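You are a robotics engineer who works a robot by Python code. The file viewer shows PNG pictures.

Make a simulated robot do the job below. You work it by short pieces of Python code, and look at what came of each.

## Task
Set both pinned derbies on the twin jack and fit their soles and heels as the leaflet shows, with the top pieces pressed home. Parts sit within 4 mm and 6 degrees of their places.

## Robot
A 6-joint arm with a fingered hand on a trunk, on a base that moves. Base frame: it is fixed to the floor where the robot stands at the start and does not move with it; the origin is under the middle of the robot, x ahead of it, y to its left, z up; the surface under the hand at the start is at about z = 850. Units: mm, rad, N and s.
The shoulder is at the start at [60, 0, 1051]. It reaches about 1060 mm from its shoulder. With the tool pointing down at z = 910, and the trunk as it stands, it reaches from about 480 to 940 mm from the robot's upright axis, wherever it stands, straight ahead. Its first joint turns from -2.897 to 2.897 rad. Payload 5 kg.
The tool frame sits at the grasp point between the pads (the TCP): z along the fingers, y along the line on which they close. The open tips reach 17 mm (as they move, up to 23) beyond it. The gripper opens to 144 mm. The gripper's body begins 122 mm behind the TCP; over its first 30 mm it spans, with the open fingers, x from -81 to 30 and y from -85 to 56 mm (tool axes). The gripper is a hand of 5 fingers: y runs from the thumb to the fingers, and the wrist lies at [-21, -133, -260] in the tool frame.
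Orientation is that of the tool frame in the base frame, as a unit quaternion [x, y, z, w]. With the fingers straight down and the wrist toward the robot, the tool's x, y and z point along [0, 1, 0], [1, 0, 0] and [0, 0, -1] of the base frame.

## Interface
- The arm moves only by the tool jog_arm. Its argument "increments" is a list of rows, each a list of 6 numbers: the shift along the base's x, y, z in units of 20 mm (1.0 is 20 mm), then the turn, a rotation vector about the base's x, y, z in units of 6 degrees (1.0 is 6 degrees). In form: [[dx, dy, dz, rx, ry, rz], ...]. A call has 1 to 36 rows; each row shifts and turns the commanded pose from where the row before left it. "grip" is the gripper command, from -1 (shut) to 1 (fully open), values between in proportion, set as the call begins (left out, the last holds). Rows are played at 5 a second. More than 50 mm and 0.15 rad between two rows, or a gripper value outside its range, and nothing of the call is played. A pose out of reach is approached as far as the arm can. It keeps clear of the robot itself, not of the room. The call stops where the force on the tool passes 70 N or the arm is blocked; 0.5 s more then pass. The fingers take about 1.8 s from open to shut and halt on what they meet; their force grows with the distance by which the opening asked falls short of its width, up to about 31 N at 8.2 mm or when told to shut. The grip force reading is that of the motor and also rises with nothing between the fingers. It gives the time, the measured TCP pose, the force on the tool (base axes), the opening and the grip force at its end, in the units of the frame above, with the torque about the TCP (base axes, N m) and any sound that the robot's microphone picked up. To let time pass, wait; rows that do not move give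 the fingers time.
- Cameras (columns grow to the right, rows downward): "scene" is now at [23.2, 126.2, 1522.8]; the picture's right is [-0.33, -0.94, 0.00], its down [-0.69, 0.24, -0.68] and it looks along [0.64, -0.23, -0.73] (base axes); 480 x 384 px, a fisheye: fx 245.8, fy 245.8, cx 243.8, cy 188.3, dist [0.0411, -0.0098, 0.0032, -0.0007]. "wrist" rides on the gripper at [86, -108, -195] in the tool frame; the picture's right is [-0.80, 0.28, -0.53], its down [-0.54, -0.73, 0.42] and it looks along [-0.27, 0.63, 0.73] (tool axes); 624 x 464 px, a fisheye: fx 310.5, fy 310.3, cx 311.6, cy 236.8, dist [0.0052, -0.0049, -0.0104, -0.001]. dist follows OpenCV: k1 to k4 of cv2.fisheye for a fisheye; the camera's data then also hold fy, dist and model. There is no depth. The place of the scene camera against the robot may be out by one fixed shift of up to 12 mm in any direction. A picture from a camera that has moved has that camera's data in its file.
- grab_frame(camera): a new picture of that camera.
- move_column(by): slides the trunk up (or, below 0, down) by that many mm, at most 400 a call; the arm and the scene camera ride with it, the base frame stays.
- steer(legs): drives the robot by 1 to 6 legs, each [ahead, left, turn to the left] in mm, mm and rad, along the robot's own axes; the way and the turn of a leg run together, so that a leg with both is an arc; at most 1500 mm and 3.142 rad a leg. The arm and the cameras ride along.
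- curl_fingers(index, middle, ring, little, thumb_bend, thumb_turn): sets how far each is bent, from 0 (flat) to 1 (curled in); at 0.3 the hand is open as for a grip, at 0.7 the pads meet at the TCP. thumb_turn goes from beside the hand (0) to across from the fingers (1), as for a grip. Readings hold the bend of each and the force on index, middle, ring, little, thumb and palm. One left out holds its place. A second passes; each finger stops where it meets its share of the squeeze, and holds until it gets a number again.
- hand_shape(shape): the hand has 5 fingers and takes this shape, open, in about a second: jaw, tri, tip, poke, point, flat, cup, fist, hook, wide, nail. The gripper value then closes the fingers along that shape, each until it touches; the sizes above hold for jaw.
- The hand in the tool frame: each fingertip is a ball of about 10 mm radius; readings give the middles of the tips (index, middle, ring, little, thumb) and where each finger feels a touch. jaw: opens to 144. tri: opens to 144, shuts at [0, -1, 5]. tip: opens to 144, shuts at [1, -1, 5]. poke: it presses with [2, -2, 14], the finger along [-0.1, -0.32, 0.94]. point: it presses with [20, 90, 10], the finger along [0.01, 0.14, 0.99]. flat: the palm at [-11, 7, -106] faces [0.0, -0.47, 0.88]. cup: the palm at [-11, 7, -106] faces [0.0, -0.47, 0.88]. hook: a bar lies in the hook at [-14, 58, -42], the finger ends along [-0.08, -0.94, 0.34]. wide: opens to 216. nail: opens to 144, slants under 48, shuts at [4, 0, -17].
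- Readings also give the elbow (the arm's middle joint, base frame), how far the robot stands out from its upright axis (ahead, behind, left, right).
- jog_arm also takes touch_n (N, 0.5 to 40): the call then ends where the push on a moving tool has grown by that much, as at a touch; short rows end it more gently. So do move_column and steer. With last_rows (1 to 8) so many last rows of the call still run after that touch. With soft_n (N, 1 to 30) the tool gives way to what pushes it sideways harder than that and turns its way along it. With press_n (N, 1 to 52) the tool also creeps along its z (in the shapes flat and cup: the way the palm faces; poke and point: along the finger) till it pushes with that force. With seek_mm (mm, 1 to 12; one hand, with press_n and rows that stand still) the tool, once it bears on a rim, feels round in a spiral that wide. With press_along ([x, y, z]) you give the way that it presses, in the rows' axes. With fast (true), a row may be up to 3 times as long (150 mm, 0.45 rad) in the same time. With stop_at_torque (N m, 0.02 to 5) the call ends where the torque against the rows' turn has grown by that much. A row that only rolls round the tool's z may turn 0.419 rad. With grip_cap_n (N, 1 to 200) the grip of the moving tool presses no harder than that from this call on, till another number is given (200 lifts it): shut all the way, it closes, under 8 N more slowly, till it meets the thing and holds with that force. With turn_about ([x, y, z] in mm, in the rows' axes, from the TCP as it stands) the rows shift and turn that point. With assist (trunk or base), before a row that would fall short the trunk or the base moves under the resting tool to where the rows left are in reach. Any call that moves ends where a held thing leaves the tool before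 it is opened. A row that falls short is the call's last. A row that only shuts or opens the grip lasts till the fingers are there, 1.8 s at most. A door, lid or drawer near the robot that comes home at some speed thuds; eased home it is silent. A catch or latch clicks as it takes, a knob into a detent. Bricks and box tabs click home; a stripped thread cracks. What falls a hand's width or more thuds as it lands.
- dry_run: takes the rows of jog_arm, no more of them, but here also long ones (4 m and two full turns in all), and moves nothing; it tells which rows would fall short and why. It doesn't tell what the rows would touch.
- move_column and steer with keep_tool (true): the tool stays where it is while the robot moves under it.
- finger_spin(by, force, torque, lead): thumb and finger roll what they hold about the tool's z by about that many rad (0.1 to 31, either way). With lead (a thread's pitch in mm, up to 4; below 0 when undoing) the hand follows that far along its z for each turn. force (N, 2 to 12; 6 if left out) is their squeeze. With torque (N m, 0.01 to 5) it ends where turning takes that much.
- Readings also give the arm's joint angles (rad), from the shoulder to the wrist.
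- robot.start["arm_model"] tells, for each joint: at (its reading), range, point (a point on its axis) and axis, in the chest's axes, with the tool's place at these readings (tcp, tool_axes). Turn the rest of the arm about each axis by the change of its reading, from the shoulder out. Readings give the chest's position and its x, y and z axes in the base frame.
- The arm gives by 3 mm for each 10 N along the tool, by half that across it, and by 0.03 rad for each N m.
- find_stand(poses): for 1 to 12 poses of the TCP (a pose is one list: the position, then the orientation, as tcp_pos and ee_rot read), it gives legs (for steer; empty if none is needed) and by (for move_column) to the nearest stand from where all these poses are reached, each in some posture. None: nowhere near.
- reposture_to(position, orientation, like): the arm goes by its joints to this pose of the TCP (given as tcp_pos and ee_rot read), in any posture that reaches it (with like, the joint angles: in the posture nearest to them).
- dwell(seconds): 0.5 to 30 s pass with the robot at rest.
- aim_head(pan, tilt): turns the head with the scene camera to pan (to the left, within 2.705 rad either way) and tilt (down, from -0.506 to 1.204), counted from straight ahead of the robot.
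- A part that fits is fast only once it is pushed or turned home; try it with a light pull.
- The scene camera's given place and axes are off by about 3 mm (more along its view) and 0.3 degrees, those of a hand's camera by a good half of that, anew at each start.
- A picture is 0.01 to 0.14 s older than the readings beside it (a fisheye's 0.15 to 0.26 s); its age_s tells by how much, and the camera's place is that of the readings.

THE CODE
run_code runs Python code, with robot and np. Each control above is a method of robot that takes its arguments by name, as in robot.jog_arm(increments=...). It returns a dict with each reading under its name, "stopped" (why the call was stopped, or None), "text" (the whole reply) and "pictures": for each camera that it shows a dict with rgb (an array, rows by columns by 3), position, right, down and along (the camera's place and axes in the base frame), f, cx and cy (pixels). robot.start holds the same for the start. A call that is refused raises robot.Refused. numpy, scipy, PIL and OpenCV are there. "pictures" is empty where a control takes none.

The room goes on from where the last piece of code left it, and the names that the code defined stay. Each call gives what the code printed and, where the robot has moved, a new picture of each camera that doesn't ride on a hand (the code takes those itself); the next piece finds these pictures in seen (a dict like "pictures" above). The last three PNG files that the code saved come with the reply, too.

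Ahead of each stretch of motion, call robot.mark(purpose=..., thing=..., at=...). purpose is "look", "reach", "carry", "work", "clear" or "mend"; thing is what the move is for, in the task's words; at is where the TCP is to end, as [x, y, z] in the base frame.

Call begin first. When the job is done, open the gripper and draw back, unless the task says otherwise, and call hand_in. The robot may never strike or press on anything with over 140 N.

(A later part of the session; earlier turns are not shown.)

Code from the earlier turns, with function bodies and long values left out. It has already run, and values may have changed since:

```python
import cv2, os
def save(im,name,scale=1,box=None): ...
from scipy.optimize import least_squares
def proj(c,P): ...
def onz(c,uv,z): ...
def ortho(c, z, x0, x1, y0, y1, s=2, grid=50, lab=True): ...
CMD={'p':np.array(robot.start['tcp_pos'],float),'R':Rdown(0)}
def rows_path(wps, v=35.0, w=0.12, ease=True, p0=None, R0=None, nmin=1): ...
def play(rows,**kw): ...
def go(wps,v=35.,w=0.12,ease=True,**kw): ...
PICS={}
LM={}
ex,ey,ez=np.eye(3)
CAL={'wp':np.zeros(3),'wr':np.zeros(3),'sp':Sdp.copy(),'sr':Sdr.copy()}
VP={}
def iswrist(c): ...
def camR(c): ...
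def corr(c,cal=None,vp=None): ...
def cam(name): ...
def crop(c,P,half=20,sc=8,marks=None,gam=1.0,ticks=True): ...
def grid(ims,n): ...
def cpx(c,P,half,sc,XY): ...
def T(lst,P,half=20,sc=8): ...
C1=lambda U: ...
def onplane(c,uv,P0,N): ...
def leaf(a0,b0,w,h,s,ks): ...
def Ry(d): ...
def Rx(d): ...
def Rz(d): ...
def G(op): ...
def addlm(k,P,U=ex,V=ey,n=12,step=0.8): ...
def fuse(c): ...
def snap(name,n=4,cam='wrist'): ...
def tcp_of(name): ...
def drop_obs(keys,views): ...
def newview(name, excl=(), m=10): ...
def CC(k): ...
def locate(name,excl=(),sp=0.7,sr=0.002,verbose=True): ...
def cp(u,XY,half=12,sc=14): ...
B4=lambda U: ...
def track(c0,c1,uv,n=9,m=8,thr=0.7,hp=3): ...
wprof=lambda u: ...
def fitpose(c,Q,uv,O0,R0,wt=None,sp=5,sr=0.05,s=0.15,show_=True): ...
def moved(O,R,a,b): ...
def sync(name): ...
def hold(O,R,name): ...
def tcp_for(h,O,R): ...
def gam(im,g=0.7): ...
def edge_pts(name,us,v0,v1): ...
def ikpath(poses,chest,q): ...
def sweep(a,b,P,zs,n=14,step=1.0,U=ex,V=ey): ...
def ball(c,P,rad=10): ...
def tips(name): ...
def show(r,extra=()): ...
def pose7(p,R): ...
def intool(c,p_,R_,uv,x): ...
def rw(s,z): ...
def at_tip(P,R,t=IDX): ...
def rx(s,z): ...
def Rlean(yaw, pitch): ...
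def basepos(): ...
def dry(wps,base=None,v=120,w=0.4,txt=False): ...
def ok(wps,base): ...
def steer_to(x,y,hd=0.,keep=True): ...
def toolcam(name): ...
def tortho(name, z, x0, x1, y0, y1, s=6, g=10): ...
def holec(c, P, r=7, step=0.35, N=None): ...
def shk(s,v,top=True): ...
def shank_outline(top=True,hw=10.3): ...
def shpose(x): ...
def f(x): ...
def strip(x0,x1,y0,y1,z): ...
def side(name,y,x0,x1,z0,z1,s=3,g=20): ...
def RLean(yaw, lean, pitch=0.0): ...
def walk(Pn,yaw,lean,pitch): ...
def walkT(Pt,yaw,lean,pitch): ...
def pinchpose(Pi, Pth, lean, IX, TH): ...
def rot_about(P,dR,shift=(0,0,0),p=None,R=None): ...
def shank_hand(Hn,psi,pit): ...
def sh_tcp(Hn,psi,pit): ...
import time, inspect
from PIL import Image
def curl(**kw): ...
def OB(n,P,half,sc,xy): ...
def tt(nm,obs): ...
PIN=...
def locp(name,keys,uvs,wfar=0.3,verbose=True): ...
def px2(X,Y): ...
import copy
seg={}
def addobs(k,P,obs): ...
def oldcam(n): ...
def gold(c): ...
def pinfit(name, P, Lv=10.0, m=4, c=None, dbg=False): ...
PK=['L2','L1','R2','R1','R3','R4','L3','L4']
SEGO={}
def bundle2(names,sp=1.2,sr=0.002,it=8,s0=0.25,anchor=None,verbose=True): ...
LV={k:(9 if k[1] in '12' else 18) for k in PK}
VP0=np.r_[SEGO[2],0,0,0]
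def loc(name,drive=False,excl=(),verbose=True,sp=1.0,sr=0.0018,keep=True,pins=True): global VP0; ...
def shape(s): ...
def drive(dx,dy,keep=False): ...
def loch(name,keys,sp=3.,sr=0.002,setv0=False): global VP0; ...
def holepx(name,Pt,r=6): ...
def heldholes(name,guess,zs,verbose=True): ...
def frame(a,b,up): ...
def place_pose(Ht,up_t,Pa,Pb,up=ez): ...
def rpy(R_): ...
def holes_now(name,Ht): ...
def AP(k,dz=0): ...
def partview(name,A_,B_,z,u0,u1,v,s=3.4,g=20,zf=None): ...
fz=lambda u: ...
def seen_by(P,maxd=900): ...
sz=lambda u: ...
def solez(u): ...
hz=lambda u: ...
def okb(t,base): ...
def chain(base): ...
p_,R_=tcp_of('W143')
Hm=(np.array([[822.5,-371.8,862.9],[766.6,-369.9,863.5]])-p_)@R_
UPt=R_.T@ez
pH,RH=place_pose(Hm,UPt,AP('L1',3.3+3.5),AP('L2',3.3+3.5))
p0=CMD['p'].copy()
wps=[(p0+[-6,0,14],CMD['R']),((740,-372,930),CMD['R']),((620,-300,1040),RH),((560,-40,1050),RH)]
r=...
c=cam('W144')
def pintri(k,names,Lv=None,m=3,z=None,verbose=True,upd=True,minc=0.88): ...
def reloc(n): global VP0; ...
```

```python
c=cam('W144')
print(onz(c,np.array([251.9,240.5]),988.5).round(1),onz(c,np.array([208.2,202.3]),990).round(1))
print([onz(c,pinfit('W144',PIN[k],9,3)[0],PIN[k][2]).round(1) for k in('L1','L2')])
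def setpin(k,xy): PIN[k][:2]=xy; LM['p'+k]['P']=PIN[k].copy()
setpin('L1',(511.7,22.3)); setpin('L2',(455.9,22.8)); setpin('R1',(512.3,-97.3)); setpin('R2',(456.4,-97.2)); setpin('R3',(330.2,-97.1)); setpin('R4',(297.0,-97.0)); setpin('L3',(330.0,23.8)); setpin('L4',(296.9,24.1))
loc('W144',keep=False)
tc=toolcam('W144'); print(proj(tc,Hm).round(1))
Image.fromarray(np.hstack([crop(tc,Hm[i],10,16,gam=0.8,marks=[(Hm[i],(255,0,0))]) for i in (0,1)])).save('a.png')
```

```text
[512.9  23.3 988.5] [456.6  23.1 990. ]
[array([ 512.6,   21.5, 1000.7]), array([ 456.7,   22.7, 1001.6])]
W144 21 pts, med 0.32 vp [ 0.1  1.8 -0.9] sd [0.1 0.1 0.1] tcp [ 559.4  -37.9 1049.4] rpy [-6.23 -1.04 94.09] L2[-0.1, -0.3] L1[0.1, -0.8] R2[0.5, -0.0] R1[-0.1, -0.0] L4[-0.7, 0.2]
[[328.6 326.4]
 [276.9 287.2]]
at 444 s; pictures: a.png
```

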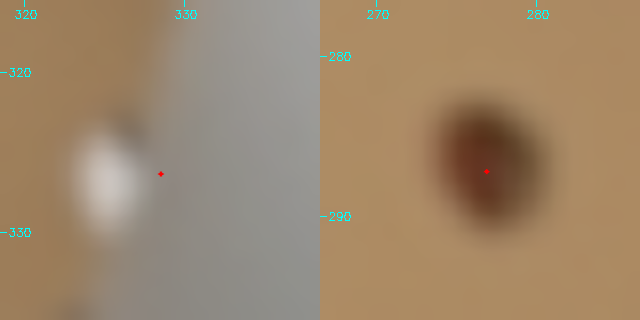

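```python
def on_ray_dist(tc,uv,P,d,z0):
    zs=np.arange(z0-10,z0+10,0.05); Q_=np.array([onz(tc,np.array(uv),z) for z in zs]); i=np.argmin(np.abs(np.linalg.norm(Q_-P,axis=1)-d)); return Q_[i]
h2=onz(tc,np.array([277.1,286.8]),1.7)
for z in (9.1,10,11,12): h1=onz(tc,np.array([326.9,326.4]),z); print(z,h1.round(1),np.linalg.norm(h1-h2).round(2))
Hm=np.array([onz(tc,np.array([326.9,326.4]),11.0),h2]); print(Hm.round(1))
setpin('L1',(512.0,22.2)); setpin('L2',(456.1,22.8))
sync('W144')
pH,RH=place_pose(Hm,UPt,AP('L1',3.3+3.5),AP('L2',3.3+3.5)); print(pH.round(1),rpy(RH))
r=go([(pH+[14,-10,16],RH),(pH,RH)],v=20); show(r,['touch','finger forces'])
snap('W145',n=6); loc('W145',excl=('L1','L2'))
Hn=heldholes('W145',[Hm[1,:2]],[Hm[1,2]])
print(holes_now('W145',Hm).round(1),AP('L1'),AP('L2'))
save(PICS['W145'],'b.png',2)
c=cam('W145')
Image.fromarray(np.hstack([crop(c,AP(k,5),14,16,gam=0.7,marks=[(np.array([AP(k,7),AP(k,-15)]),(255,0,0),'l')]) for k in('L2','L1')])).save('a.png')
```

```text
9.1 [-29.9  -1.    9.1] 54.76
10 [-30.5  -0.6  10. ] 55.36
11 [-31.  -0.  11.] 56.04
12 [-31.6   0.5  12. ] 56.74
[[-31.   -0.   11. ]
 [ 24.1   3.3   1.7]]
[ 479.8   20.6 1017.2] [-8.92 -1.15 92.76]
tcp_pos: [480.0, 17.6, 1017.4] | wrist_force: [0.0, -0.5, 0.2] | torque: [0.01, 0.04, -0.01] | opening: 50.5 | grasp_force: 8.6 | touch: [[11.2, 29.0, 5.9], [-10.6, 28.8, 8.4], None, None, [-0.5, -29.3, 5.6]] | finger forces: [4.3, 2.6, 0.1, 0.1, 7.2, 0.0]
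W145 14 pts, med 0.25 vp [0.4 0.6 0. ] sd [0.1 0.1 0.2] tcp [ 480.9   17.  1017.3] rpy [-9.13 -1.14 92.38] R2[-0.0, -0.5] L4[-0.9, 0.9] R3[0.3, -0.1]
hole [24.04  2.86  1.7 ] px [277.  287.3] contrast 169 dia 5.6
spacings []
[[ 513.2   18.4 1011.3]
 [ 457.2   19.4 1011.8]] [ 512.    22.2 1004.3] [ 456.1   22.8 1005. ]
at 445 s; pictures: scene, b.png, a.png
```

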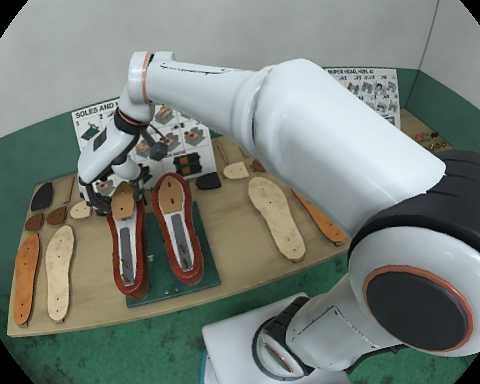

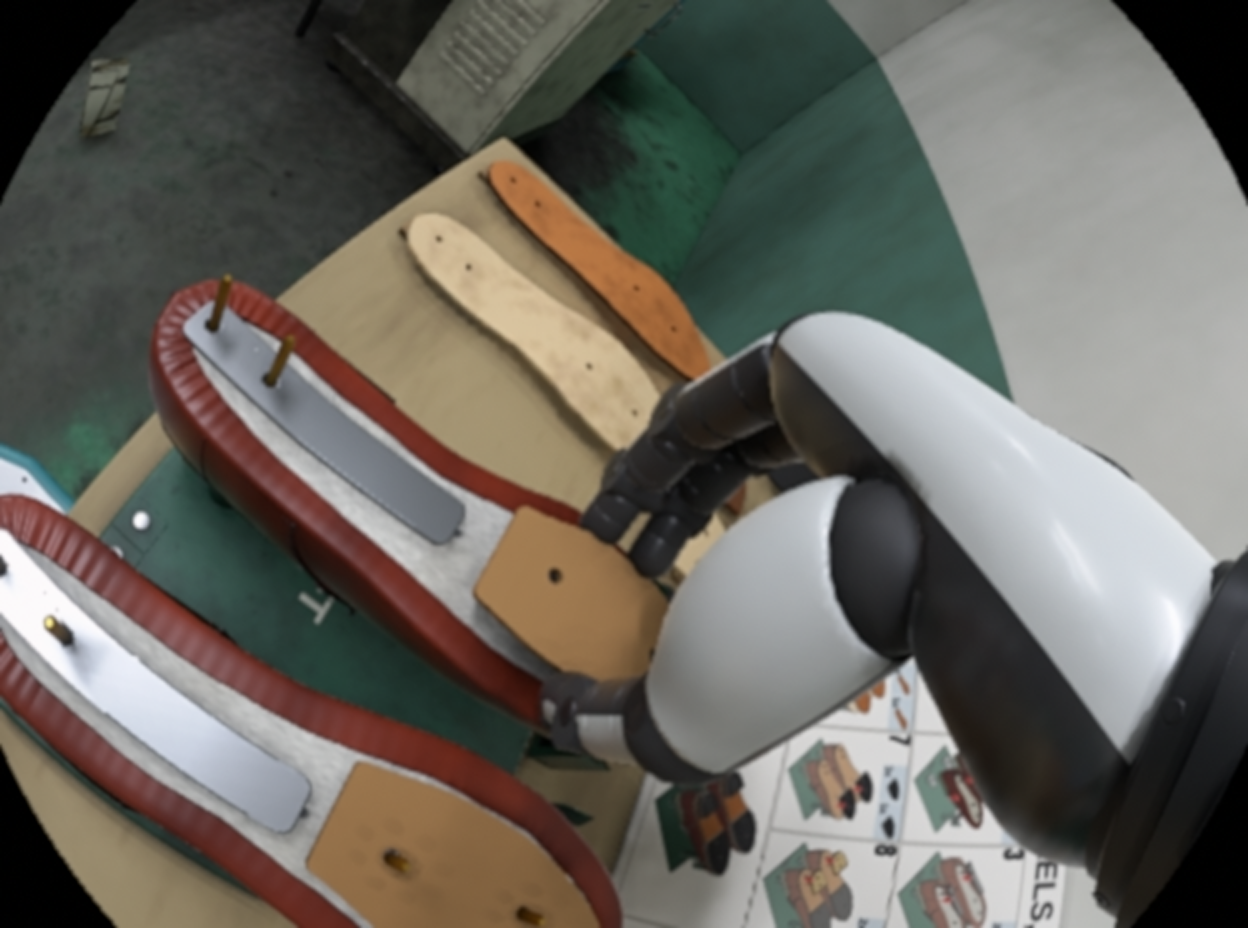

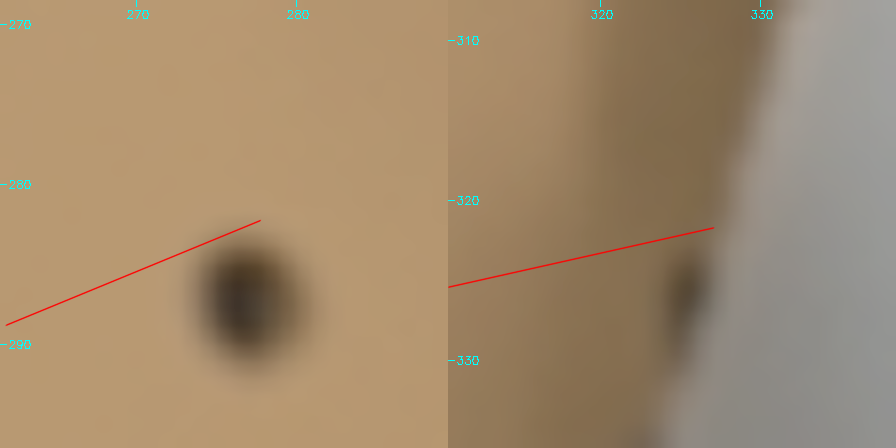

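```python
def shift2(a,b,P,z,half=9,m=3,s=4):
    # offset (x,y) of the patch round P in view b against view a, on the plane z
    A_=cv2.cvtColor(ortho(cam(a),z,P[0]-half,P[0]+half,P[1]-half,P[1]+half,s,grid=0),cv2.COLOR_RGB2GRAY).astype(np.float32)
    B_=cv2.cvtColor(ortho(cam(b),z,P[0]-half-m,P[0]+half+m,P[1]-half-m,P[1]+half+m,s,grid=0),cv2.COLOR_RGB2GRAY).astype(np.float32)
    r=cv2.matchTemplate(B_,A_,cv2.TM_CCOEFF_NORMED); i,j=np.unravel_index(r.argmax(),r.shape)
    return (-(i-m*s)/s,-(j-m*s)/s,round(float(r.max()),2))
print(shift2('W144','W145',(421,23),988.5,12))
ims=[gam(ortho(cam(k),988,400,450,0,50,8,grid=10),0.9) for k in('W144','W145','W121')]
ims2=[gam(ortho(cam(k),980.5,285,345,0,50,8,grid=10),0.7) for k in('W144','W145','W121')]
Image.fromarray(np.vstack([np.hstack(ims),np.hstack(ims2)])).save('a.png')
```

```text
(np.float64(-1.75), np.float64(0.0), 0.97)
at 445 s; pictures: a.png
```

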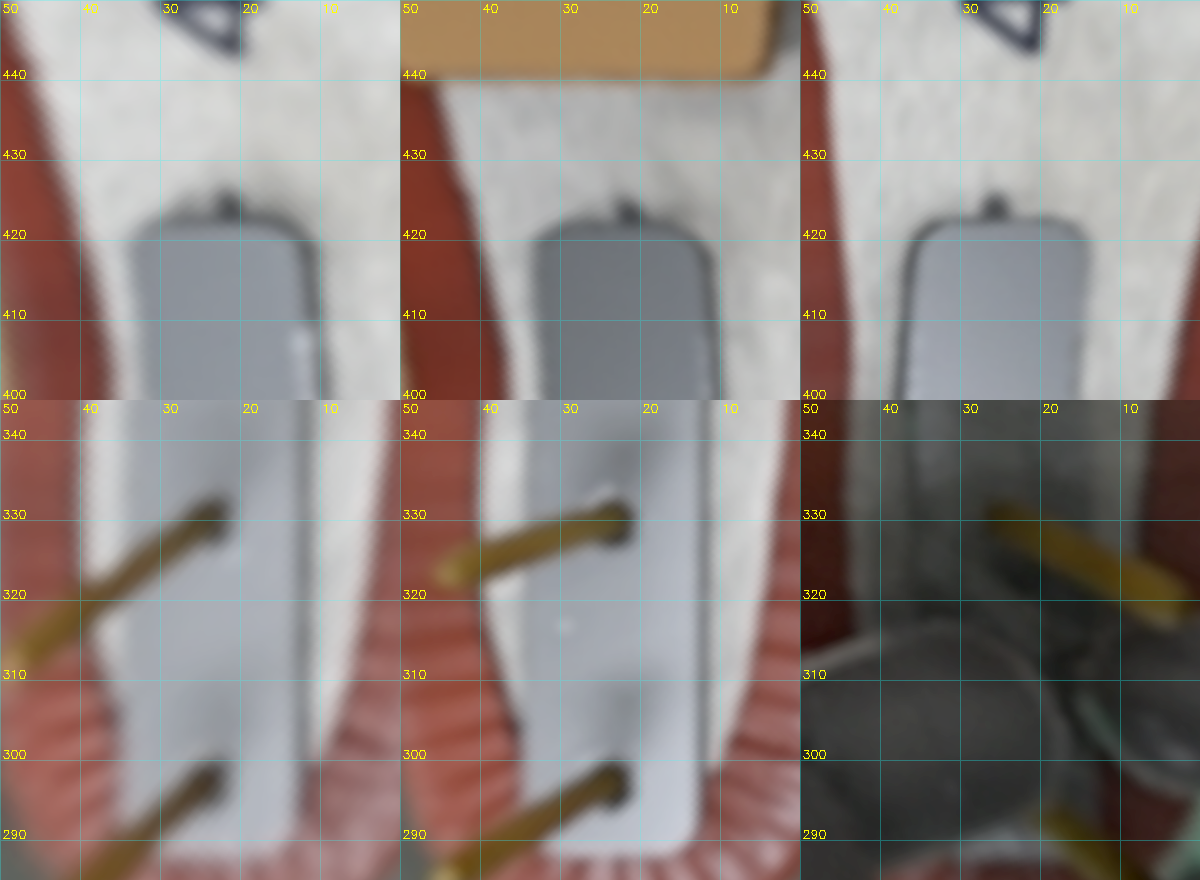

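```python
def align(name,Hm,Pa,Pb,dz,up=None):
    # pose with the present tilt that puts the holes over Pa,Pb (x,y), dz lower
    p_,R_=tcp_of(name); Hw=p_+Hm@R_.T; d0=Hw[0]-Hw[-1]; d1=np.array(Pa)-np.array(Pb)
    a=np.degrees(np.arctan2(d1[1],d1[0])-np.arctan2(d0[1],d0[0])); a=(a+180)%360-180
    sh=np.r_[((np.array(Pa)+np.array(Pb))/2-(Hw[0]+Hw[-1])/2)[:2],-dz]
    print('holes',Hw.round(1).tolist(),'shift',sh.round(1),'turn',round(a,2))
    return rot_about((Hw[0]+Hw[-1])/2,Rz(a),sh,p_,R_)
Hm[1,1]=3.1
Ta,Tb=np.array([511.7,22.1,0]),np.array([455.8,22.7,0])
sync('W145'); pa,Ra=align('W145',Hm,Ta,Tb,2)
r=go([(pa,Ra)],v=2.2,ease=False)
snap('W146',n=4); loc('W146',excl=('L1','L2'))
sync('W146'); pa,Ra=align('W146',Hm,Ta,Tb,1)
if np.linalg.norm((pa-CMD['p'])[:2])<2:
    r=go([(pa,Ra),(pa+[0,0,-7.5],Ra)],v=1.8,touch_n=3,ease=False); show(r,['touch','finger forces'])
    snap('W147',n=6); loc('W147',excl=('L1','L2')); print(holes_now('W147',Hm).round(1))
    Image.fromarray(crop(cam('W147'),(290,300),60,8,gam=0.7)).save('a.png')
```

```text
holes [[513.2, 18.4, 1011.3], [457.2, 19.2, 1011.8]] shift [-1.5  3.6 -2. ] turn 0.21
W146 15 pts, med 0.22 vp [-1.7 -0.8 -1.8] sd [0.1 0.1 0.2] tcp [ 478.6   20.9 1014.8] rpy [-9.06 -1.19 92.42] R2[-0.0, -0.5] L4[-1.1, 1.0] R3[0.1, -0.0]
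holes [[511.0, 22.4, 1008.8], [454.9, 23.2, 1009.4]] shift [ 0.8 -0.4 -1. ] turn 0.16
stopped: stopped in row 5: the force on the tool changed by as much as was asked; the commanded pose now lies on the row's line, as far along as the tool got | tcp_pos: [479.6, 21.7, 1010.3] | wrist_force: [-0.4, -0.7, -1.1] | torque: [0.0, -0.01, -0.03] | opening: 50.2 | grasp_force: 8.0 | touch: [[11.0, 29.2, 6.4], [-10.9, 28.0, 8.4], None, None, [0.3, -28.5, 5.1]] | finger forces: [4.3, 2.6, 0.0, 0.0, 7.3, 0.1]
W147 14 pts, med 0.34 vp [-1.4 -0.1 -1.9] sd [0.1 0.1 0.2] tcp [ 478.7   21.2 1008.5] rpy [-9.02 -1.22 92.92] R2[-0.1, -0.5] L4[-0.9, 0.7] R3[0.4, -0.1]
[[ 511.    22.9 1002.5]
 [ 455.    23.2 1003.1]]
at 448 s; pictures: scene, a.png
```

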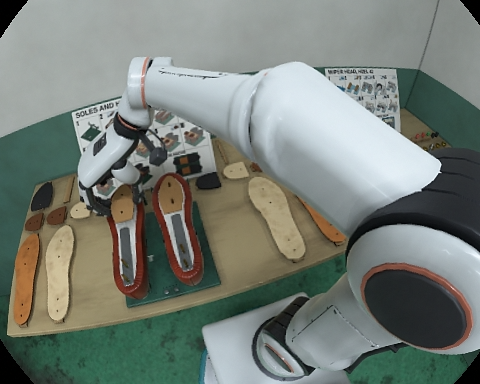

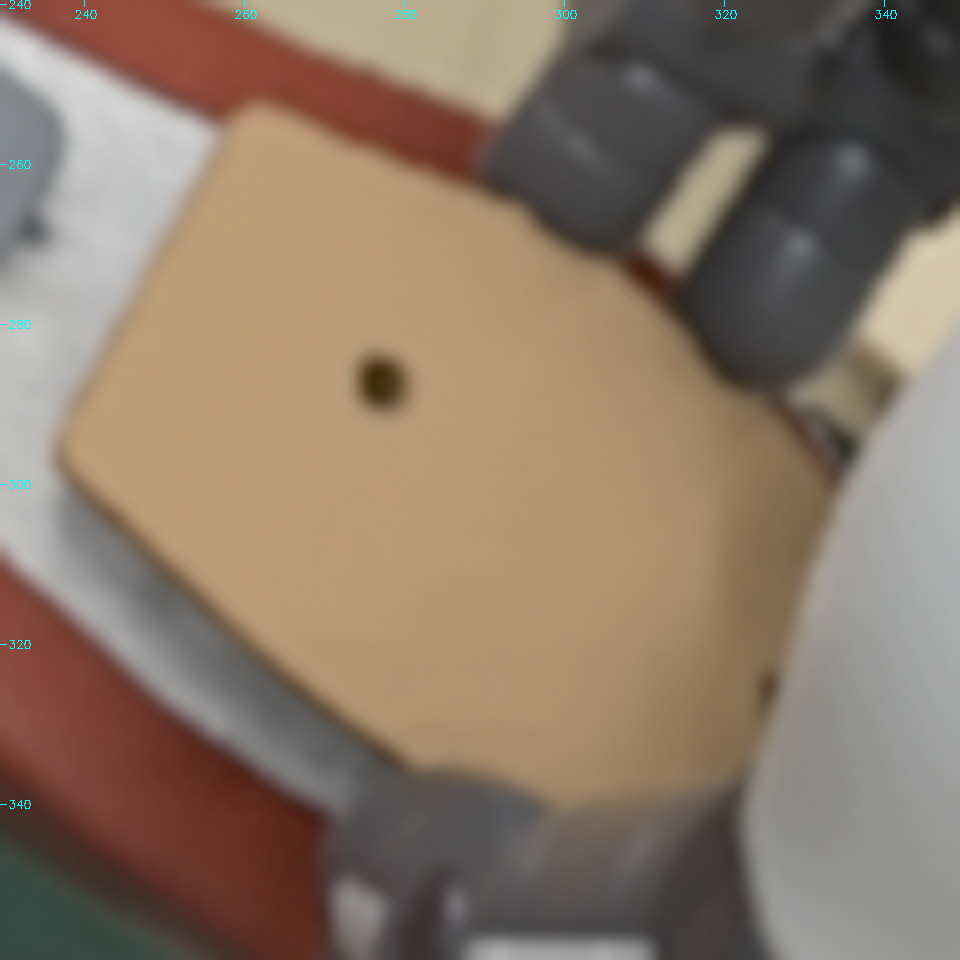

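```python
robot.mark(purpose='clear',thing='cork filler on the left shoe',at=[490,10,1045])
r=play([[0,0,0.03,0,0,0],[0,0,0,0,0,0],[0,0,0,0,0,0],[0,0,.4,0,0,0],[0.3,-0.3,.8,0,0,0],[0.3,-0.5,.6,0,0,0]],grip=G(72),grip_cap_n=200); show(r,['touch','finger forces'])
snap('W148',n=6); loc('W148')
c=cam('W148')
Image.fromarray(crop(c,(265,285),100,5,gam=0.8,marks=[(np.array([AP(k),AP(k,-12)]),(255,0,0),'l') for k in('L1','L2')])).save('a.png')
Image.fromarray(gam(partview('W148',PIN['L1'],PIN['L2'],993,-50,125,50,4,zf=fz),0.8)).save('b.png')
```

```text
tcp_pos: [491.7, 6.1, 1047.0] | wrist_force: [0.0, 0.4, 0.1] | torque: [0.0, -0.02, 0.03] | opening: 71.8 | grasp_force: 0.0 | finger forces: [0.0, 0.0, 0.0, 0.1, 0.0, 0.1]
W148 22 pts, med 0.22 vp [-1.5  1.  -1.6] sd [0.1 0.1 0.2] tcp [ 490.6    5.9 1045.2] rpy [-9.04 -1.36 92.97] L2[-0.1, 0.0] L1[-0.1, -0.0] R2[-0.3, -0.4] R1[0.1, -0.1] L4[-1.0, 1.3] R3[0.3, 0.0]
at 450 s; pictures: scene, a.png, b.png
```

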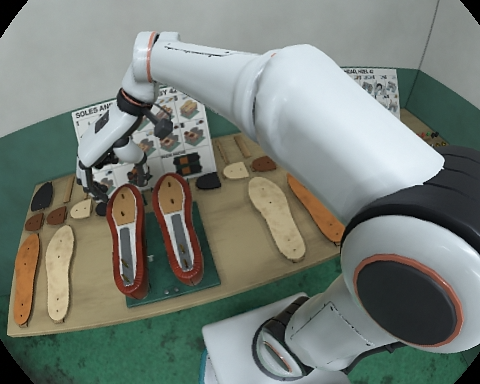

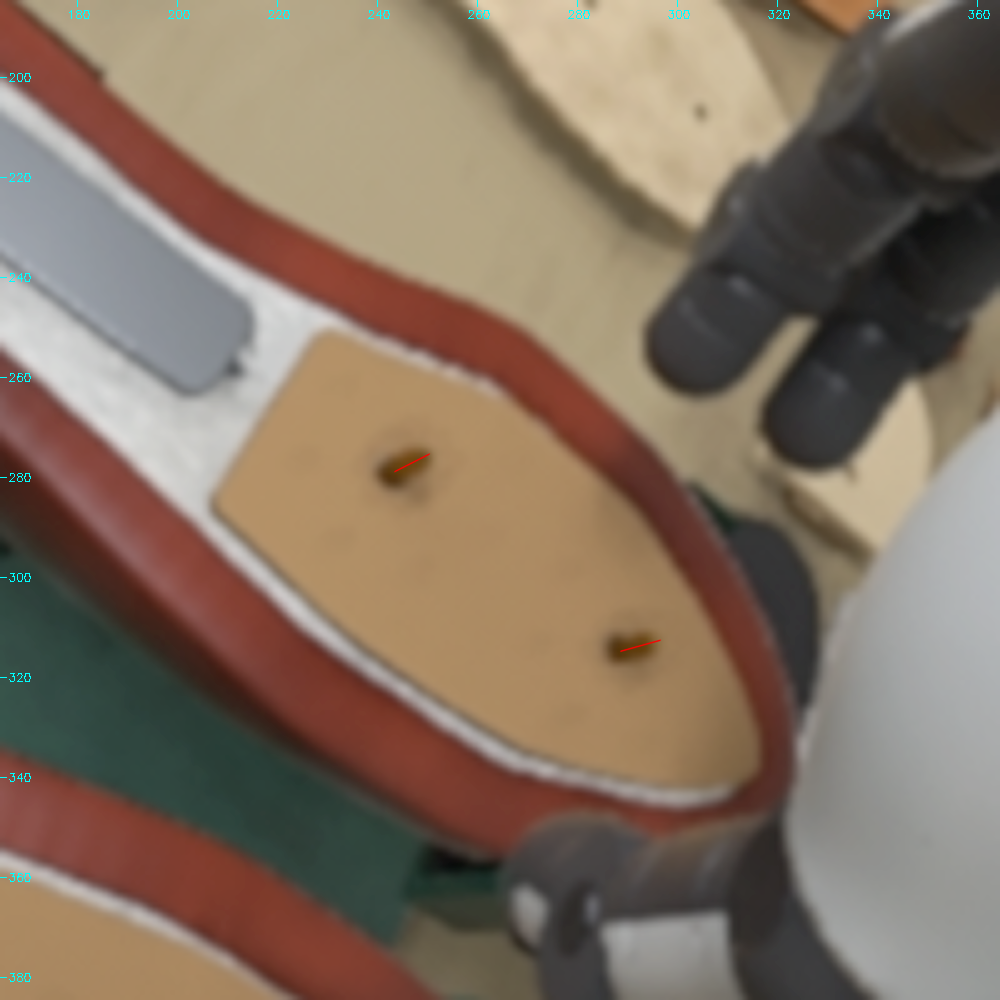

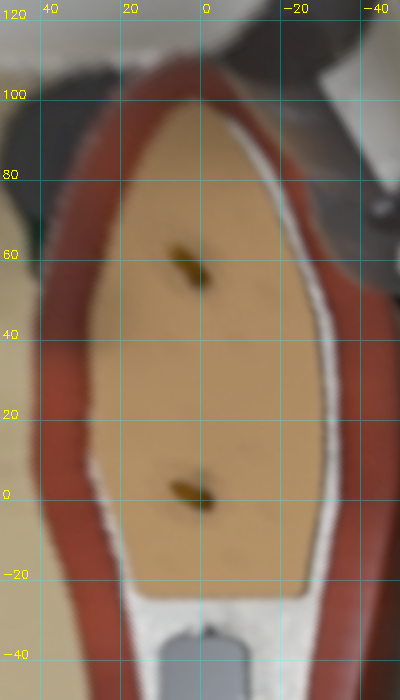

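```python
for k in ['Rm1','Rm2','Rm3','Rm4','h11','h12','Lm3','Lm4','Ro1','Ro2']: print(k,LM[k]['P'].round(1),len(LM[k]['obs']))
def holetri(P,names,r=6,verbose=True,tag=''):
    P=np.array(P,float)
    for it in range(2):
        obs=[];nn=[]
        for n in names:
            c=cam(n)
            if (P-c['position'])@c['along']<0: continue
            o=holec(c,P,r)
            if o and o[1]>25 and 3<o[2]<9 and np.linalg.norm(onz(c,o[0],P[2])-P)<(5 if it==0 else 2.5): obs.append((c,o[0])); nn.append(n)
        if len(obs)<2: print(tag,'too few',nn); return P
        wv=np.array([1/np.linalg.norm(c['position']-P) for c,uv in obs])
        def f(x):
            e=np.concatenate([proj(c,x)-uv for c,uv in obs])/0.3
            return np.sign(e)*np.sqrt(2*(np.sqrt(1+e**2)-1))
        P=least_squares(f,P).x
    if verbose: print(tag,P.round(1),' '.join(f"{n}{(proj(c,P)-uv).round(1).tolist()}" for n,(c,uv) in zip(nn,obs)))
    return P
VR=['W111','W115','W120','W126','W127','W135','W139','W140','W141','W143','W24','W29','W14','W15']
RM=np.array([holetri(LM[k]['P'],VR,tag=k) for k in ['Rm1','Rm2','Rm3','Rm4']])
print(np.linalg.norm(np.diff(RM,axis=0),axis=1))
VL=['W94','W95','W99','W109','W122','W123','W126','W144','W145','W148','W61','W62','W66','W67','W68']
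LMd=np.array([holetri(LM[k]['P'],VL,tag=k) for k in ['h11','h12','Lm3','Lm4']])
print(np.linalg.norm(np.diff(LMd,axis=0),axis=1))
```

```text
Rm1 [ 528.8 -355.4  870.9] 53
Rm2 [ 472.2 -355.5  873.1] 39
Rm3 [ 346.  -356.2  861.8] 21
Rm4 [ 312.8 -357.4  862.3] 18
h11 [527.7 284.4 870.1] 26
h12 [473.5 283.6 872.1] 23
Lm3 [345.3 283.7 863.3] 4
Lm4 [313.4 283.6 863.8] 4
Ro1 [ 528.8 -488.7  871.3] 38
Ro2 [ 472.8 -489.8  873.3] 41
Rm1 [ 528.5 -355.1  870.8] W111[-0.1, -0.0] W115[-0.0, -0.1] W120[-0.1, 0.0] W126[-0.1, -0.0] W127[0.1, 0.1] W135[0.1, 0.0] W139[-0.0, -0.2] W140[0.2, -0.2] W141[-0.0, 0.0] W143[-0.1, -0.0] W24[-0.1, 0.1] W29[-0.1, 0.0] W14[-0.0, 0.1]
Rm2 [ 472.8 -355.3  873. ] W111[-0.0, 0.0] W115[0.1, 0.0] W120[-0.1, -0.1] W126[-0.0, 0.2] W127[0.2, 0.0] W135[-0.1, -0.2] W139[0.2, -0.2] W140[0.1, -0.1] W141[-0.2, 0.0] W14[-0.6, 0.1]
Rm3 [ 347.1 -355.1  862.6] W111[-0.0, 0.0] W115[-0.0, -0.0] W120[-0.2, -0.0] W140[-0.2, -0.1]
Rm4 [ 312.6 -359.2  861. ] W111[0.1, -0.0] W115[0.0, -0.0] W120[-0.1, 0.1]
[ 55.81312233 126.10744157  34.71223442]
h11 [528.4 281.3 870.7] W94[-0.1, -0.4] W95[0.5, 0.0] W99[0.1, 0.0] W109[0.0, -0.0] W123[-0.2, -1.8] W144[0.1, 0.8] W145[-0.2, 0.8] W148[0.1, 0.5] W61[-0.2, -0.2] W62[-0.0, -0.3] W66[-0.2, -0.2] W67[-0.4, -0.0]
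h12 [472.6 281.5 872. ] W94[0.7, 0.1] W99[0.0, 0.2] W109[-0.0, 0.1] W144[-0.1, 0.7] W145[-0.5, 0.9] W148[-0.1, 0.5] W61[-0.1, -0.0] W62[-0.1, 0.1] W66[-0.1, 0.0] W67[-0.6, -0.1]
Lm3 [346.2 281.7 863. ] W122[-0.1, -0.1] W144[-0.0, 0.0] W145[-0.0, -0.1] W148[0.1, -0.1]
Lm4 [312.8 281.6 863.3] W122[-0.2, -0.1] W144[0.0, -0.0] W145[-0.1, 0.0] W148[0.2, -0.3]
[ 55.7836797  126.76893002  33.37723694]
at 450 s; pictures: none, as the robot has not moved
```

```python
BK2=dict(LM=copy.deepcopy(LM),VP=copy.deepcopy(VP),CAL=copy.deepcopy(CAL),VP0=VP0.copy(),PIN=copy.deepcopy(PIN))
WN=[k for k in PICS if k.startswith('W') and 'r' in PICS[k]]
def resetseg():
    segs=[]
    for k in WN:
        b=np.array(PICS[k]['r'].get('robot x, y, heading',(0,0,0)))
        if not segs or np.linalg.norm(b[:2]-segs[-1][:2])>3: segs.append(b)
        seg[k]=len(segs)-1
resetseg()
for k in PK:
    old={n:uv for n,uv in LM['p'+k]['obs'].items() if int(n[1:])<=121 and not (k[0]=='R' and int(n[1:])<66)}
    LM['o'+k]=dict(P=LM['p'+k]['P'].copy(),obs=old,man=True,old=True)
    LM['p'+k]['obs']={}
    for n in WN:
        i=int(n[1:])
        if i<134 or np.linalg.norm(PICS[n]['position']-PIN[k])>480: continue
        if k in('R1','R2') and i in range(135,139): continue
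        if k in('L1','L2') and i in (134,145,146,147): continue
        o=pinfit(n,PIN[k],LV[k],m=2)
        if o and o[1]>0.9 and o[2]>0.05 and np.linalg.norm(o[0]-proj(cam(n),PIN[k]))<3: LM['p'+k]['obs'][n]=o[0]
    print(k,list(LM['p'+k]['obs']))
# hole landmarks
print(holetri([346,417,863],['W144','W145','W148','W122'],tag='Lo3'),holetri([312,417,863],['W144','W145','W148','W122'],tag='Lo4'))
c=cam('W144'); print([onz(c,np.array(u)/2-0.25,z).round(1) for u,z in [((629,280),871),((594,244),873),((503,172),863),((480,152),863)]])
```

```text
L2 ['W144', 'W148']
L1 ['W135', 'W136', 'W137', 'W138', 'W139', 'W144', 'W148']
R2 ['W139', 'W144', 'W145', 'W146', 'W147', 'W148']
R1 ['W134', 'W139', 'W140', 'W144', 'W148']
R3 ['W144', 'W145', 'W146', 'W147', 'W148']
R4 ['W135', 'W136', 'W137', 'W138', 'W139']
L3 []
L4 ['W134', 'W144', 'W145', 'W146', 'W147', 'W148']
Lo3 [346.6 409.4 867.4] W144[0.0, -0.0] W145[-0.1, 0.1] W148[0.1, -0.1]
Lo4 [313.4 411.7 866.3] W144[-0.0, -0.0] W145[-0.0, 0.3] W148[0.0, -0.2]
[346.55434457 409.37084118 867.44976254] [313.40176917 411.74319916 866.31077468]
[array([526.7, 415.9, 871. ]), array([472.6, 416.7, 873. ]), array([346.6, 416.3, 863. ]), array([312.4, 416. , 863. ])]
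at 450 s; pictures: none, as the robot has not moved
```

```python
HOLES={'Lo1':(528,416,871),'Lo2':(472.5,416.5,873),'Lo3':(346.5,416.3,863),'Lo4':(312.6,416,863),'Lm1':LMd[0],'Lm2':LMd[1],'Lm3':LMd[2],'Lm4':LMd[3],
 'Rm1':RM[0],'Rm2':RM[1],'Rm3':RM[2],'Rm4':(313.5,-355.5,863),'Ro1':LM['Ro1']['P'],'Ro2':LM['Ro2']['P'],'Ro3':(346.5,-490.5,863),'Ro4':(313,-490.7,863)}
for k in ['Lc3','Lc4','Lb3','Lb4','Lbb3','Lbb4','Rc3','Rc4','Rb3','Rb4','Rbb3','Rbb4','Lh1','Lh2']: HOLES[k]=LM[k]['P']
for k in ['h11','h12']: LM[k]['gone']=True
def holeobs(k,n,P,gate=3.0):
    c=cam(n); d=P-c['position']; D_=np.linalg.norm(d)
    if d@c['along']<0 or D_>620 or -d[2]/D_<0.5: return None
    o=holec(c,P,6.5)
    if o and o[1]>(22 if k[1]!='h' else 12) and 3.2<o[2]<8.5 and np.linalg.norm(o[0]-proj(c,P))<gate: return o[0]
for k,P in HOLES.items():
    P=np.array(P,float); ob={}
    for n in WN:
        if n not in VP or (k[:2]=='Lc' and int(n[1:])<92): continue
        o=holeobs(k,n,P)
        if o is not None: ob[n]=o
    LM[k]=dict(P=P,obs=ob,hole=True,man=True)
print({k:len(LM[k]['obs']) for k in HOLES})
NM=[k for k in WN if sum(k in l['obs'] and not l.get('gone') for l in LM.values())>=5 and k not in('W131',)]
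def recentre(ref):
    ks=[k for k in ref if k.startswith('lf') and len(LM[k]['obs'])>20]
    print('leaflet shift',np.mean([LM[k]['P']-ref[k]['P'] for k in ks],0).round(2))
t0=time.time(); RES=bundle2(NM,it=5)
for (n,k),e in RES.items():
    if e>1.0: LM[k]['obs'].pop(n,None)
RES=bundle2(NM,it=4); print(time.time()-t0); recentre(BK2['LM'])
for k in list(HOLES)+['p'+k for k in PK]+['o'+k for k in PK]: print(k,LM[k]['P'].round(1),len(LM[k]['obs']),np.median([RES[n,k] for n in LM[k]['obs'] if (n,k) in RES] or [0]).round(2))
```

```text
{'Lo1': 7, 'Lo2': 7, 'Lo3': 3, 'Lo4': 3, 'Lm1': 31, 'Lm2': 27, 'Lm3': 7, 'Lm4': 7, 'Rm1': 52, 'Rm2': 40, 'Rm3': 23, 'Rm4': 18, 'Ro1': 11, 'Ro2': 8, 'Ro3': 5, 'Ro4': 3, 'Lc3': 27, 'Lc4': 21, 'Lb3': 34, 'Lb4': 23, 'Lbb3': 5, 'Lbb4': 3, 'Rc3': 45, 'Rc4': 68, 'Rb3': 28, 'Rb4': 32, 'Rbb3': 5, 'Rbb4': 14, 'Lh1': 20, 'Lh2': 6}
median 0.098 90% 0.29 cal [ 1.34 -0.41  2.87] [0.11 0.04 0.09] seg [[0.1, -0.2, -0.1], [-0.2, 0.2, 0.1], [0.1, -0.1, 0.2], [0.1, 0.0, 0.2], [-0.4, 0.4, -0.5]] view sd [0.61 0.62 0.65] [0.1  0.06 0.08]
median 0.096 90% 0.26 cal [ 1.39 -0.43  2.83] [0.11 0.04 0.09] seg [[0.2, -0.2, -0.1], [-0.1, 0.2, 0.1], [0.1, -0.2, 0.2], [0.2, -0.0, 0.2], [-0.4, 0.4, -0.5]] view sd [0.6  0.62 0.65] [0.1  0.05 0.08]
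10.943350553512573
leaflet shift [ 0.19 -0.22  0.29]
Lo1 [528.7 413.6 872.1] 7 0.06
Lo2 [472.5 412.8 874.8] 7 0.1
Lo3 [346.9 416.4 862.3] 3 0.05
Lo4 [313.2 417.9 861.8] 3 0.04
Lm1 [528.5 281.4 870.7] 31 0.14
Lm2 [472.7 281.4 872.7] 27 0.11
Lm3 [346.8 281.5 862.9] 7 0.12
Lm4 [313.5 281.4 863.4] 7 0.15
Rm1 [ 528.8 -355.3  871.1] 52 0.12
Rm2 [ 473.  -355.2  873.3] 40 0.13
Rm3 [ 346.7 -357.6  861.4] 20 0.2
Rm4 [ 313.2 -357.8  862.2] 18 0.18
Ro1 [ 528.9 -488.   872.4] 11 0.1
Ro2 [ 473.1 -489.5  873.5] 8 0.09
Ro3 [ 346.7 -491.1  862.4] 5 0.09
Ro4 [ 313.4 -492.4  862.3] 3 0.06
Lc3 [642.9 207.1 864.4] 26 0.11
Lc4 [643.3 240.  864.2] 20 0.11
Lb3 [643.1 307.3 864.4] 33 0.13
Lb4 [643.  340.3 865.1] 23 0.2
Lbb3 [643.1 407.7 864.6] 5 0.15
Lbb4 [643.1 440.7 864.9] 3 0.14
Rc3 [ 643.1 -322.6  864.5] 25 0.18
Rc4 [ 641.8 -289.6  864.5] 56 0.16
Rb3 [ 642.8 -421.9  864.8] 27 0.19
Rb4 [ 643.1 -389.   864.8] 32 0.1
Rbb3 [ 642.8 -521.8  865. ] 5 0.04
Rbb4 [ 642.9 -488.7  864.9] 14 0.1
Lh1 [780.7 415.9 864.4] 18 0.24
Lh2 [722.3 415.7 866.2] 3 0.16
pL2 [ 456.5   22.6 1002.7] 2 0.04
pL1 [ 511.9   22.3 1001.8] 7 0.14
pR2 [ 456.4  -97.4 1004.3] 6 0.06
pR1 [ 512.5  -97.1 1001.1] 5 0.33
pR3 [ 331.   -97.  1012.5] 5 0.13
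pR4 [ 296.4  -97.4 1010. ] 5 0.07
pL3 [ 330.    23.8 1009.2] 0 0.0
pL4 [ 298.    25.  1011.9] 6 0.13
oL2 [ 456.8   23.5 1002. ] 19 0.14
oL1 [ 512.9   23.8 1001.1] 18 0.13
oR2 [ 456.8  -98.2 1001.4] 13 0.09
oR1 [ 512.3  -96.5 1001.9] 13 0.19
oR3 [ 329.4 -101.6 1008.5] 4 0.24
oR4 [ 297.  -97. 1010.] 1 0.0
oL3 [ 330.5   22.7 1009.4] 6 0.08
oL4 [ 297.3   22.4 1010.2] 6 0.13
at 450 s; pictures: none, as the robot has not moved
```

```python
for k in PK:
    if len(LM['p'+k]['obs'])>=2: PIN[k][:2]=LM['p'+k]['P'][:2]
PIN['L3'][:2]=[330.7,24.3]; PIN['L4'][:2]=[297.6,24.6]; PIN['R3'][:2]=[330.3,-97.2]; PIN['R4'][:2]=[297.1,-97.2]
for k in PK: LM['p'+k]['P']=PIN[k].copy()
VP0=np.r_[SEGO[4],0,0,0]
def solez(u): return np.interp(u,[-190,-159.5,-126.3,-97,-65,-32,0,25,56,80,100,122],[-10.2,-10.4,-10.7,-10.2,-7.2,-3.0,0,0.2,-2.1,-5.8,-9,-12.5])
ims=[partview('W140',LM['Rm1']['P'],LM['Rm3']['P']*[0,1,1]+[473,2.0,0],873.3,-200,130,62,3,zf=solez),partview('W144',LM['Lm1']['P'],LM['Lm2']['P'],873,-200,130,62,3,zf=solez),partview('W144',PIN['L1'],PIN['L2'],990,-200,130,62,3,zf=fz)]
Image.fromarray(np.hstack(ims)).save('a.png')
ims=[gam(ortho(cam(k),870.5,400,490,-415,-295,3.4,grid=10),0.9) for k in('W140','W120','W15')]
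Image.fromarray(np.hstack(ims)).save('b.png')
```

```text
at 450 s; pictures: a.png, b.png
```

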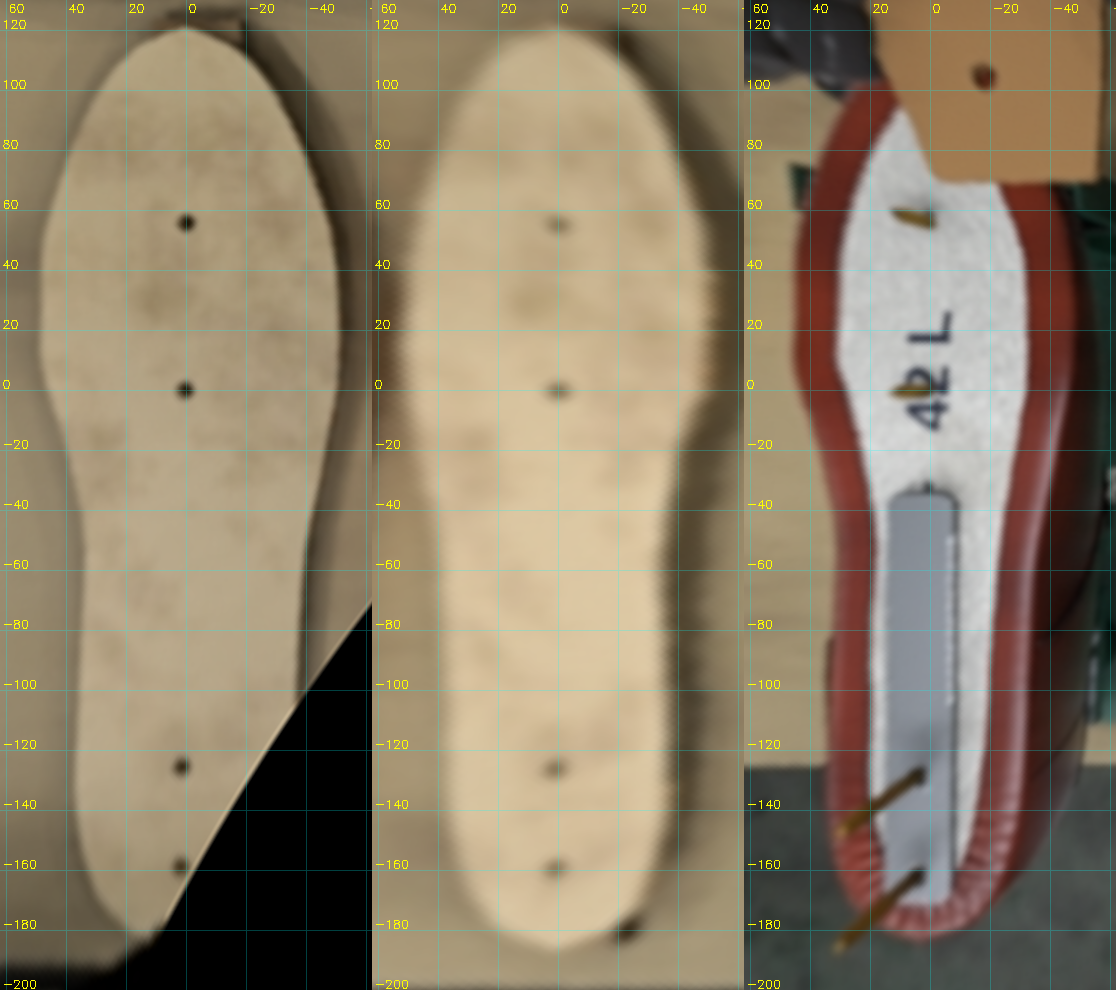

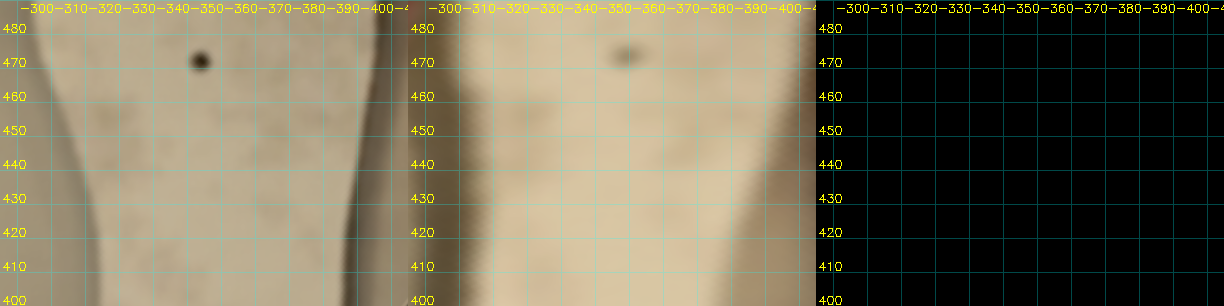

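```python
Rs=RLean(95,7,0); ps=np.array([438,-360,872.5])
robot.mark(purpose='reach',thing='midsole for the left shoe',at=ps.tolist())
sync('W148')
wps=[((480,-200,1048),Rs),((470,-330,990),Rs),((462,-358,930),Rs)]
print(dry(wps+[(ps,Rs)]))
r=go(wps,v=42,grip=G(98)); show(r,['fingertips'])
snap('W149',n=6); loc('W149')
save(PICS['W149'],'a.png',2)
```

```text
every row is in reach
tcp_pos: [461.8, -359.5, 933.5] | wrist_force: [-0.1, 0.6, -0.4] | torque: [0.01, 0.0, 0.03] | opening: 95.5 | grasp_force: 0.2 | fingertips: [[12.8, 58.5, 6.9], [-11.8, 58.7, 5.2], [-34.4, -10.2, -79.1], [-51.9, -11.0, -88.0], [-0.2, -60.3, 4.2]]
W149 15 pts, med 0.15 vp [1.  1.8 0.1] sd [0.3 0.3 0.4] tcp [ 463.5 -358.4  932.5] rpy [-7.02  0.18 94.86] R2[-1.5, 0.5] R1[-0.8, 0.2] R4[0.4, -2.4]
at 454 s; pictures: scene, a.png
```

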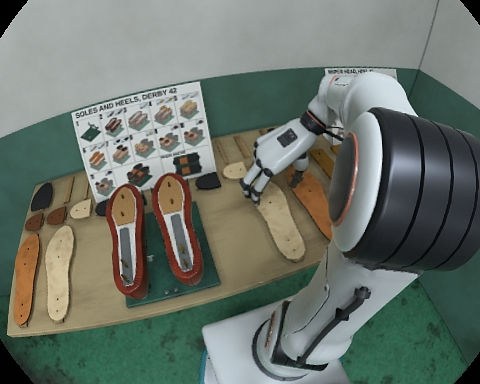

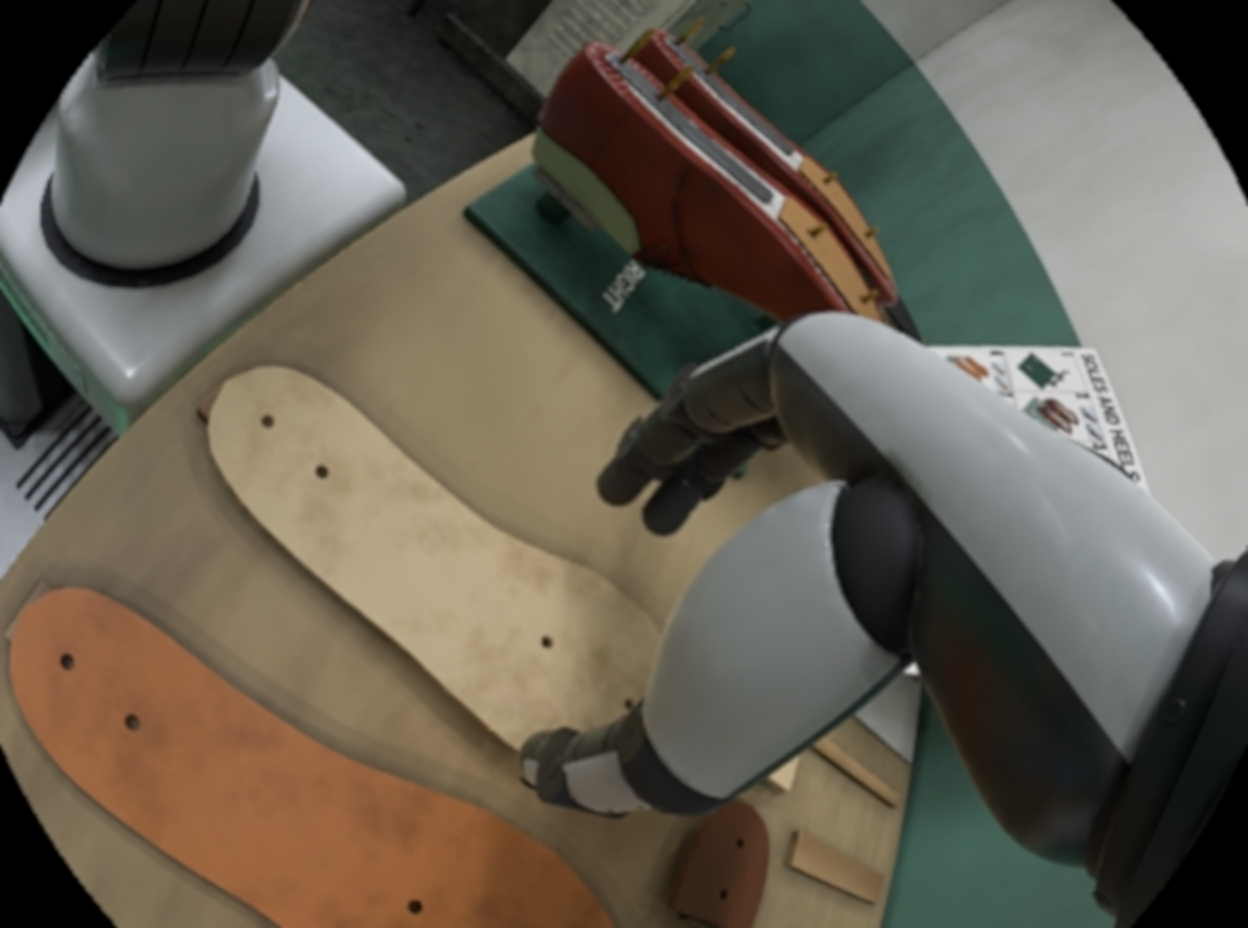

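```python
def loc(name,drive=False,excl=(),verbose=True,sp=1.0,sr=0.0018,keep=True,pins=True):
    global VP0
    v0=VP0.copy(); VP[name]=v0.copy()
    if drive: sp,sr=8.,0.008
    sc=np.r_[[sp]*3,[sr]*3]; ks=[]
    ms=((22,6,3) if drive else (8,3))
    for it,m in enumerate(ms):
        newview(name,excl,m)
        for k,l in LM.items():
            if l.get('hole') and not l.get('gone') and k not in excl:
                l['obs'].pop(name,None); o=holeobs(k,name,l['P'],6 if it==0 else 2.5)
                if o is not None: l['obs'][name]=o
        if it==len(ms)-1:
            for k in PK:
                LM['p'+k]['obs'].pop(name,None)
                if not pins or LV[k]<=0 or k in excl or np.linalg.norm(PIN[k]-PICS[name]['position'])>400: continue
                o=pinfit(name,LM['p'+k]['P'],LV[k],m=2)
                if o and o[1]>0.9 and o[2]>0.05 and np.linalg.norm(o[0]-proj(cam(name),LM['p'+k]['P']))<3.5: LM['p'+k]['obs'][name]=o[0]
        ks=[k for k,l in LM.items() if name in l['obs'] and (len(l['obs'])>=3 or l.get('man')) and not l.get('gone') and not l.get('new') and k not in excl]
        if len(ks)<3:
            print(name,'few landmarks',ks,'tcp',tcp_of(name)[0].round(1)); return
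        P=np.array([LM[k]['P'] for k in ks]); uv=np.array([LM[k]['obs'][name] for k in ks])
        # pins: weak along their axis
        Wm=np.tile(np.eye(2),(len(ks),1,1))
        for i,k in enumerate(ks):
            if k[0]=='p' and k[1:] in PK:
                d=proj(cam(name),P[i]-[0,0,10])-proj(cam(name),P[i]); d/=np.linalg.norm(d); Wm[i]=np.array([[d[1],-d[0]],0.3*d])*0.8
        def f(x):
            e=np.einsum('nij,nj->ni',Wm,proj(corr(PICS[name],vp=v0+x*sc),P)-uv).ravel()
            return np.r_[np.sign(e)*np.sqrt(2*(np.sqrt(1+(e/0.2)**2)-1)),x]
        s=least_squares(f,np.zeros(6)); VP[name]=v0+s.x*sc
    ev=proj(cam(name),P)-uv; e=np.linalg.norm(ev,axis=1)
    for k,ee in zip(ks,e):
        if ee>(0.8 if not LM[k].get('man') else 2.5): LM[k]['obs'].pop(name)
    if drive: VP0=VP[name].copy(); VP0[3:5]=0
    elif keep: VP0[:3]=0.75*VP0[:3]+0.25*VP[name][:3]; VP0[5]=0.8*VP0[5]+0.2*VP[name][5]
    if verbose:
        p_,R_=tcp_of(name)
        print(name,len(ks),'pts, med',np.median(e).round(2),'vp',VP[name][:3].round(1),'tcp',p_.round(1),'rpy',rpy(R_),' '.join(f"{k}{d.round(1).tolist()}" for k,d in zip(ks,ev) if LM[k].get('man') and (k[0]=='p' or np.linalg.norm(d)>0.5)))
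def rebundle(it=3):
    global WN,NM
    WN=[k for k in PICS if k.startswith('W') and 'r' in PICS[k]]; resetseg()
    NM=[k for k in WN if sum(k in l['obs'] and not l.get('gone') for l in LM.values())>=5 and k not in('W131',)]
    keep={k:LM['p'+k]['obs'] for k in PK}
    for k in PK: LM['p'+k]['obs']={}
    ref={k:dict(P=l['P'].copy()) for k,l in LM.items()}
    R_=bundle2(NM,it=it); recentre(ref)
    for k in PK: LM['p'+k]['obs']=keep[k]
    return R_
loc('W149')
RES=rebundle()
for k in ['Rm1','Rm2','Rm3','Rm4','Ro1','Ro2','Ro3','Ro4']: print(k,LM[k]['P'].round(1),len(LM[k]['obs']),RES.get(('W149',k)))
print(tcp_of('W149')[0].round(1))
Image.fromarray(gam(np.hstack([partview('W149',LM['Rm1']['P'],LM['Rm2']['P'],873.3,-90,20,62,5,g=10,zf=solez),partview('W140',LM['Rm1']['P'],LM['Rm2']['P'],873.3,-90,20,62,5,g=10,zf=solez)]),0.9)).save('a.png')
```

```text
W149 18 pts, med 0.28 vp [ 0.5 -1.1  0.4] tcp [ 462.9 -361.3  932.7] rpy [-6.99  0.15 95.01] Rm2[1.4, -2.2] Rb3[-0.0, -2.0] Rb4[0.1, -1.9] pR4[1.7, -1.7] Ro4[-0.6, 1.0]
median 0.095 90% 0.26 cal [ 1.42 -0.4   2.79] [0.11 0.04 0.09] seg [[0.1, -0.2, -0.1], [-0.2, 0.1, 0.1], [0.1, -0.2, 0.2], [0.2, -0.0, 0.2], [-0.2, 0.2, -0.4]] view sd [0.6  0.62 0.65] [0.1  0.05 0.08]
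leaflet shift [-0.01 -0.01  0.01]
Rm1 [ 528.8 -355.3  871.1] 52 None
Rm2 [ 473.  -355.3  873.3] 40 None
Rm3 [ 346.7 -357.   861.9] 21 0.19658642232171064
Rm4 [ 313.3 -357.1  862.7] 19 0.14874211410588542
Ro1 [ 528.8 -488.1  872.4] 11 None
Ro2 [ 473.  -489.3  873.7] 8 None
Ro3 [ 346.6 -490.2  863. ] 6 0.06294423722085052
Ro4 [ 313.4 -490.3  863.6] 4 0.12177719493429094
[ 462.7 -360.4  932.1]
at 454 s; pictures: a.png
```

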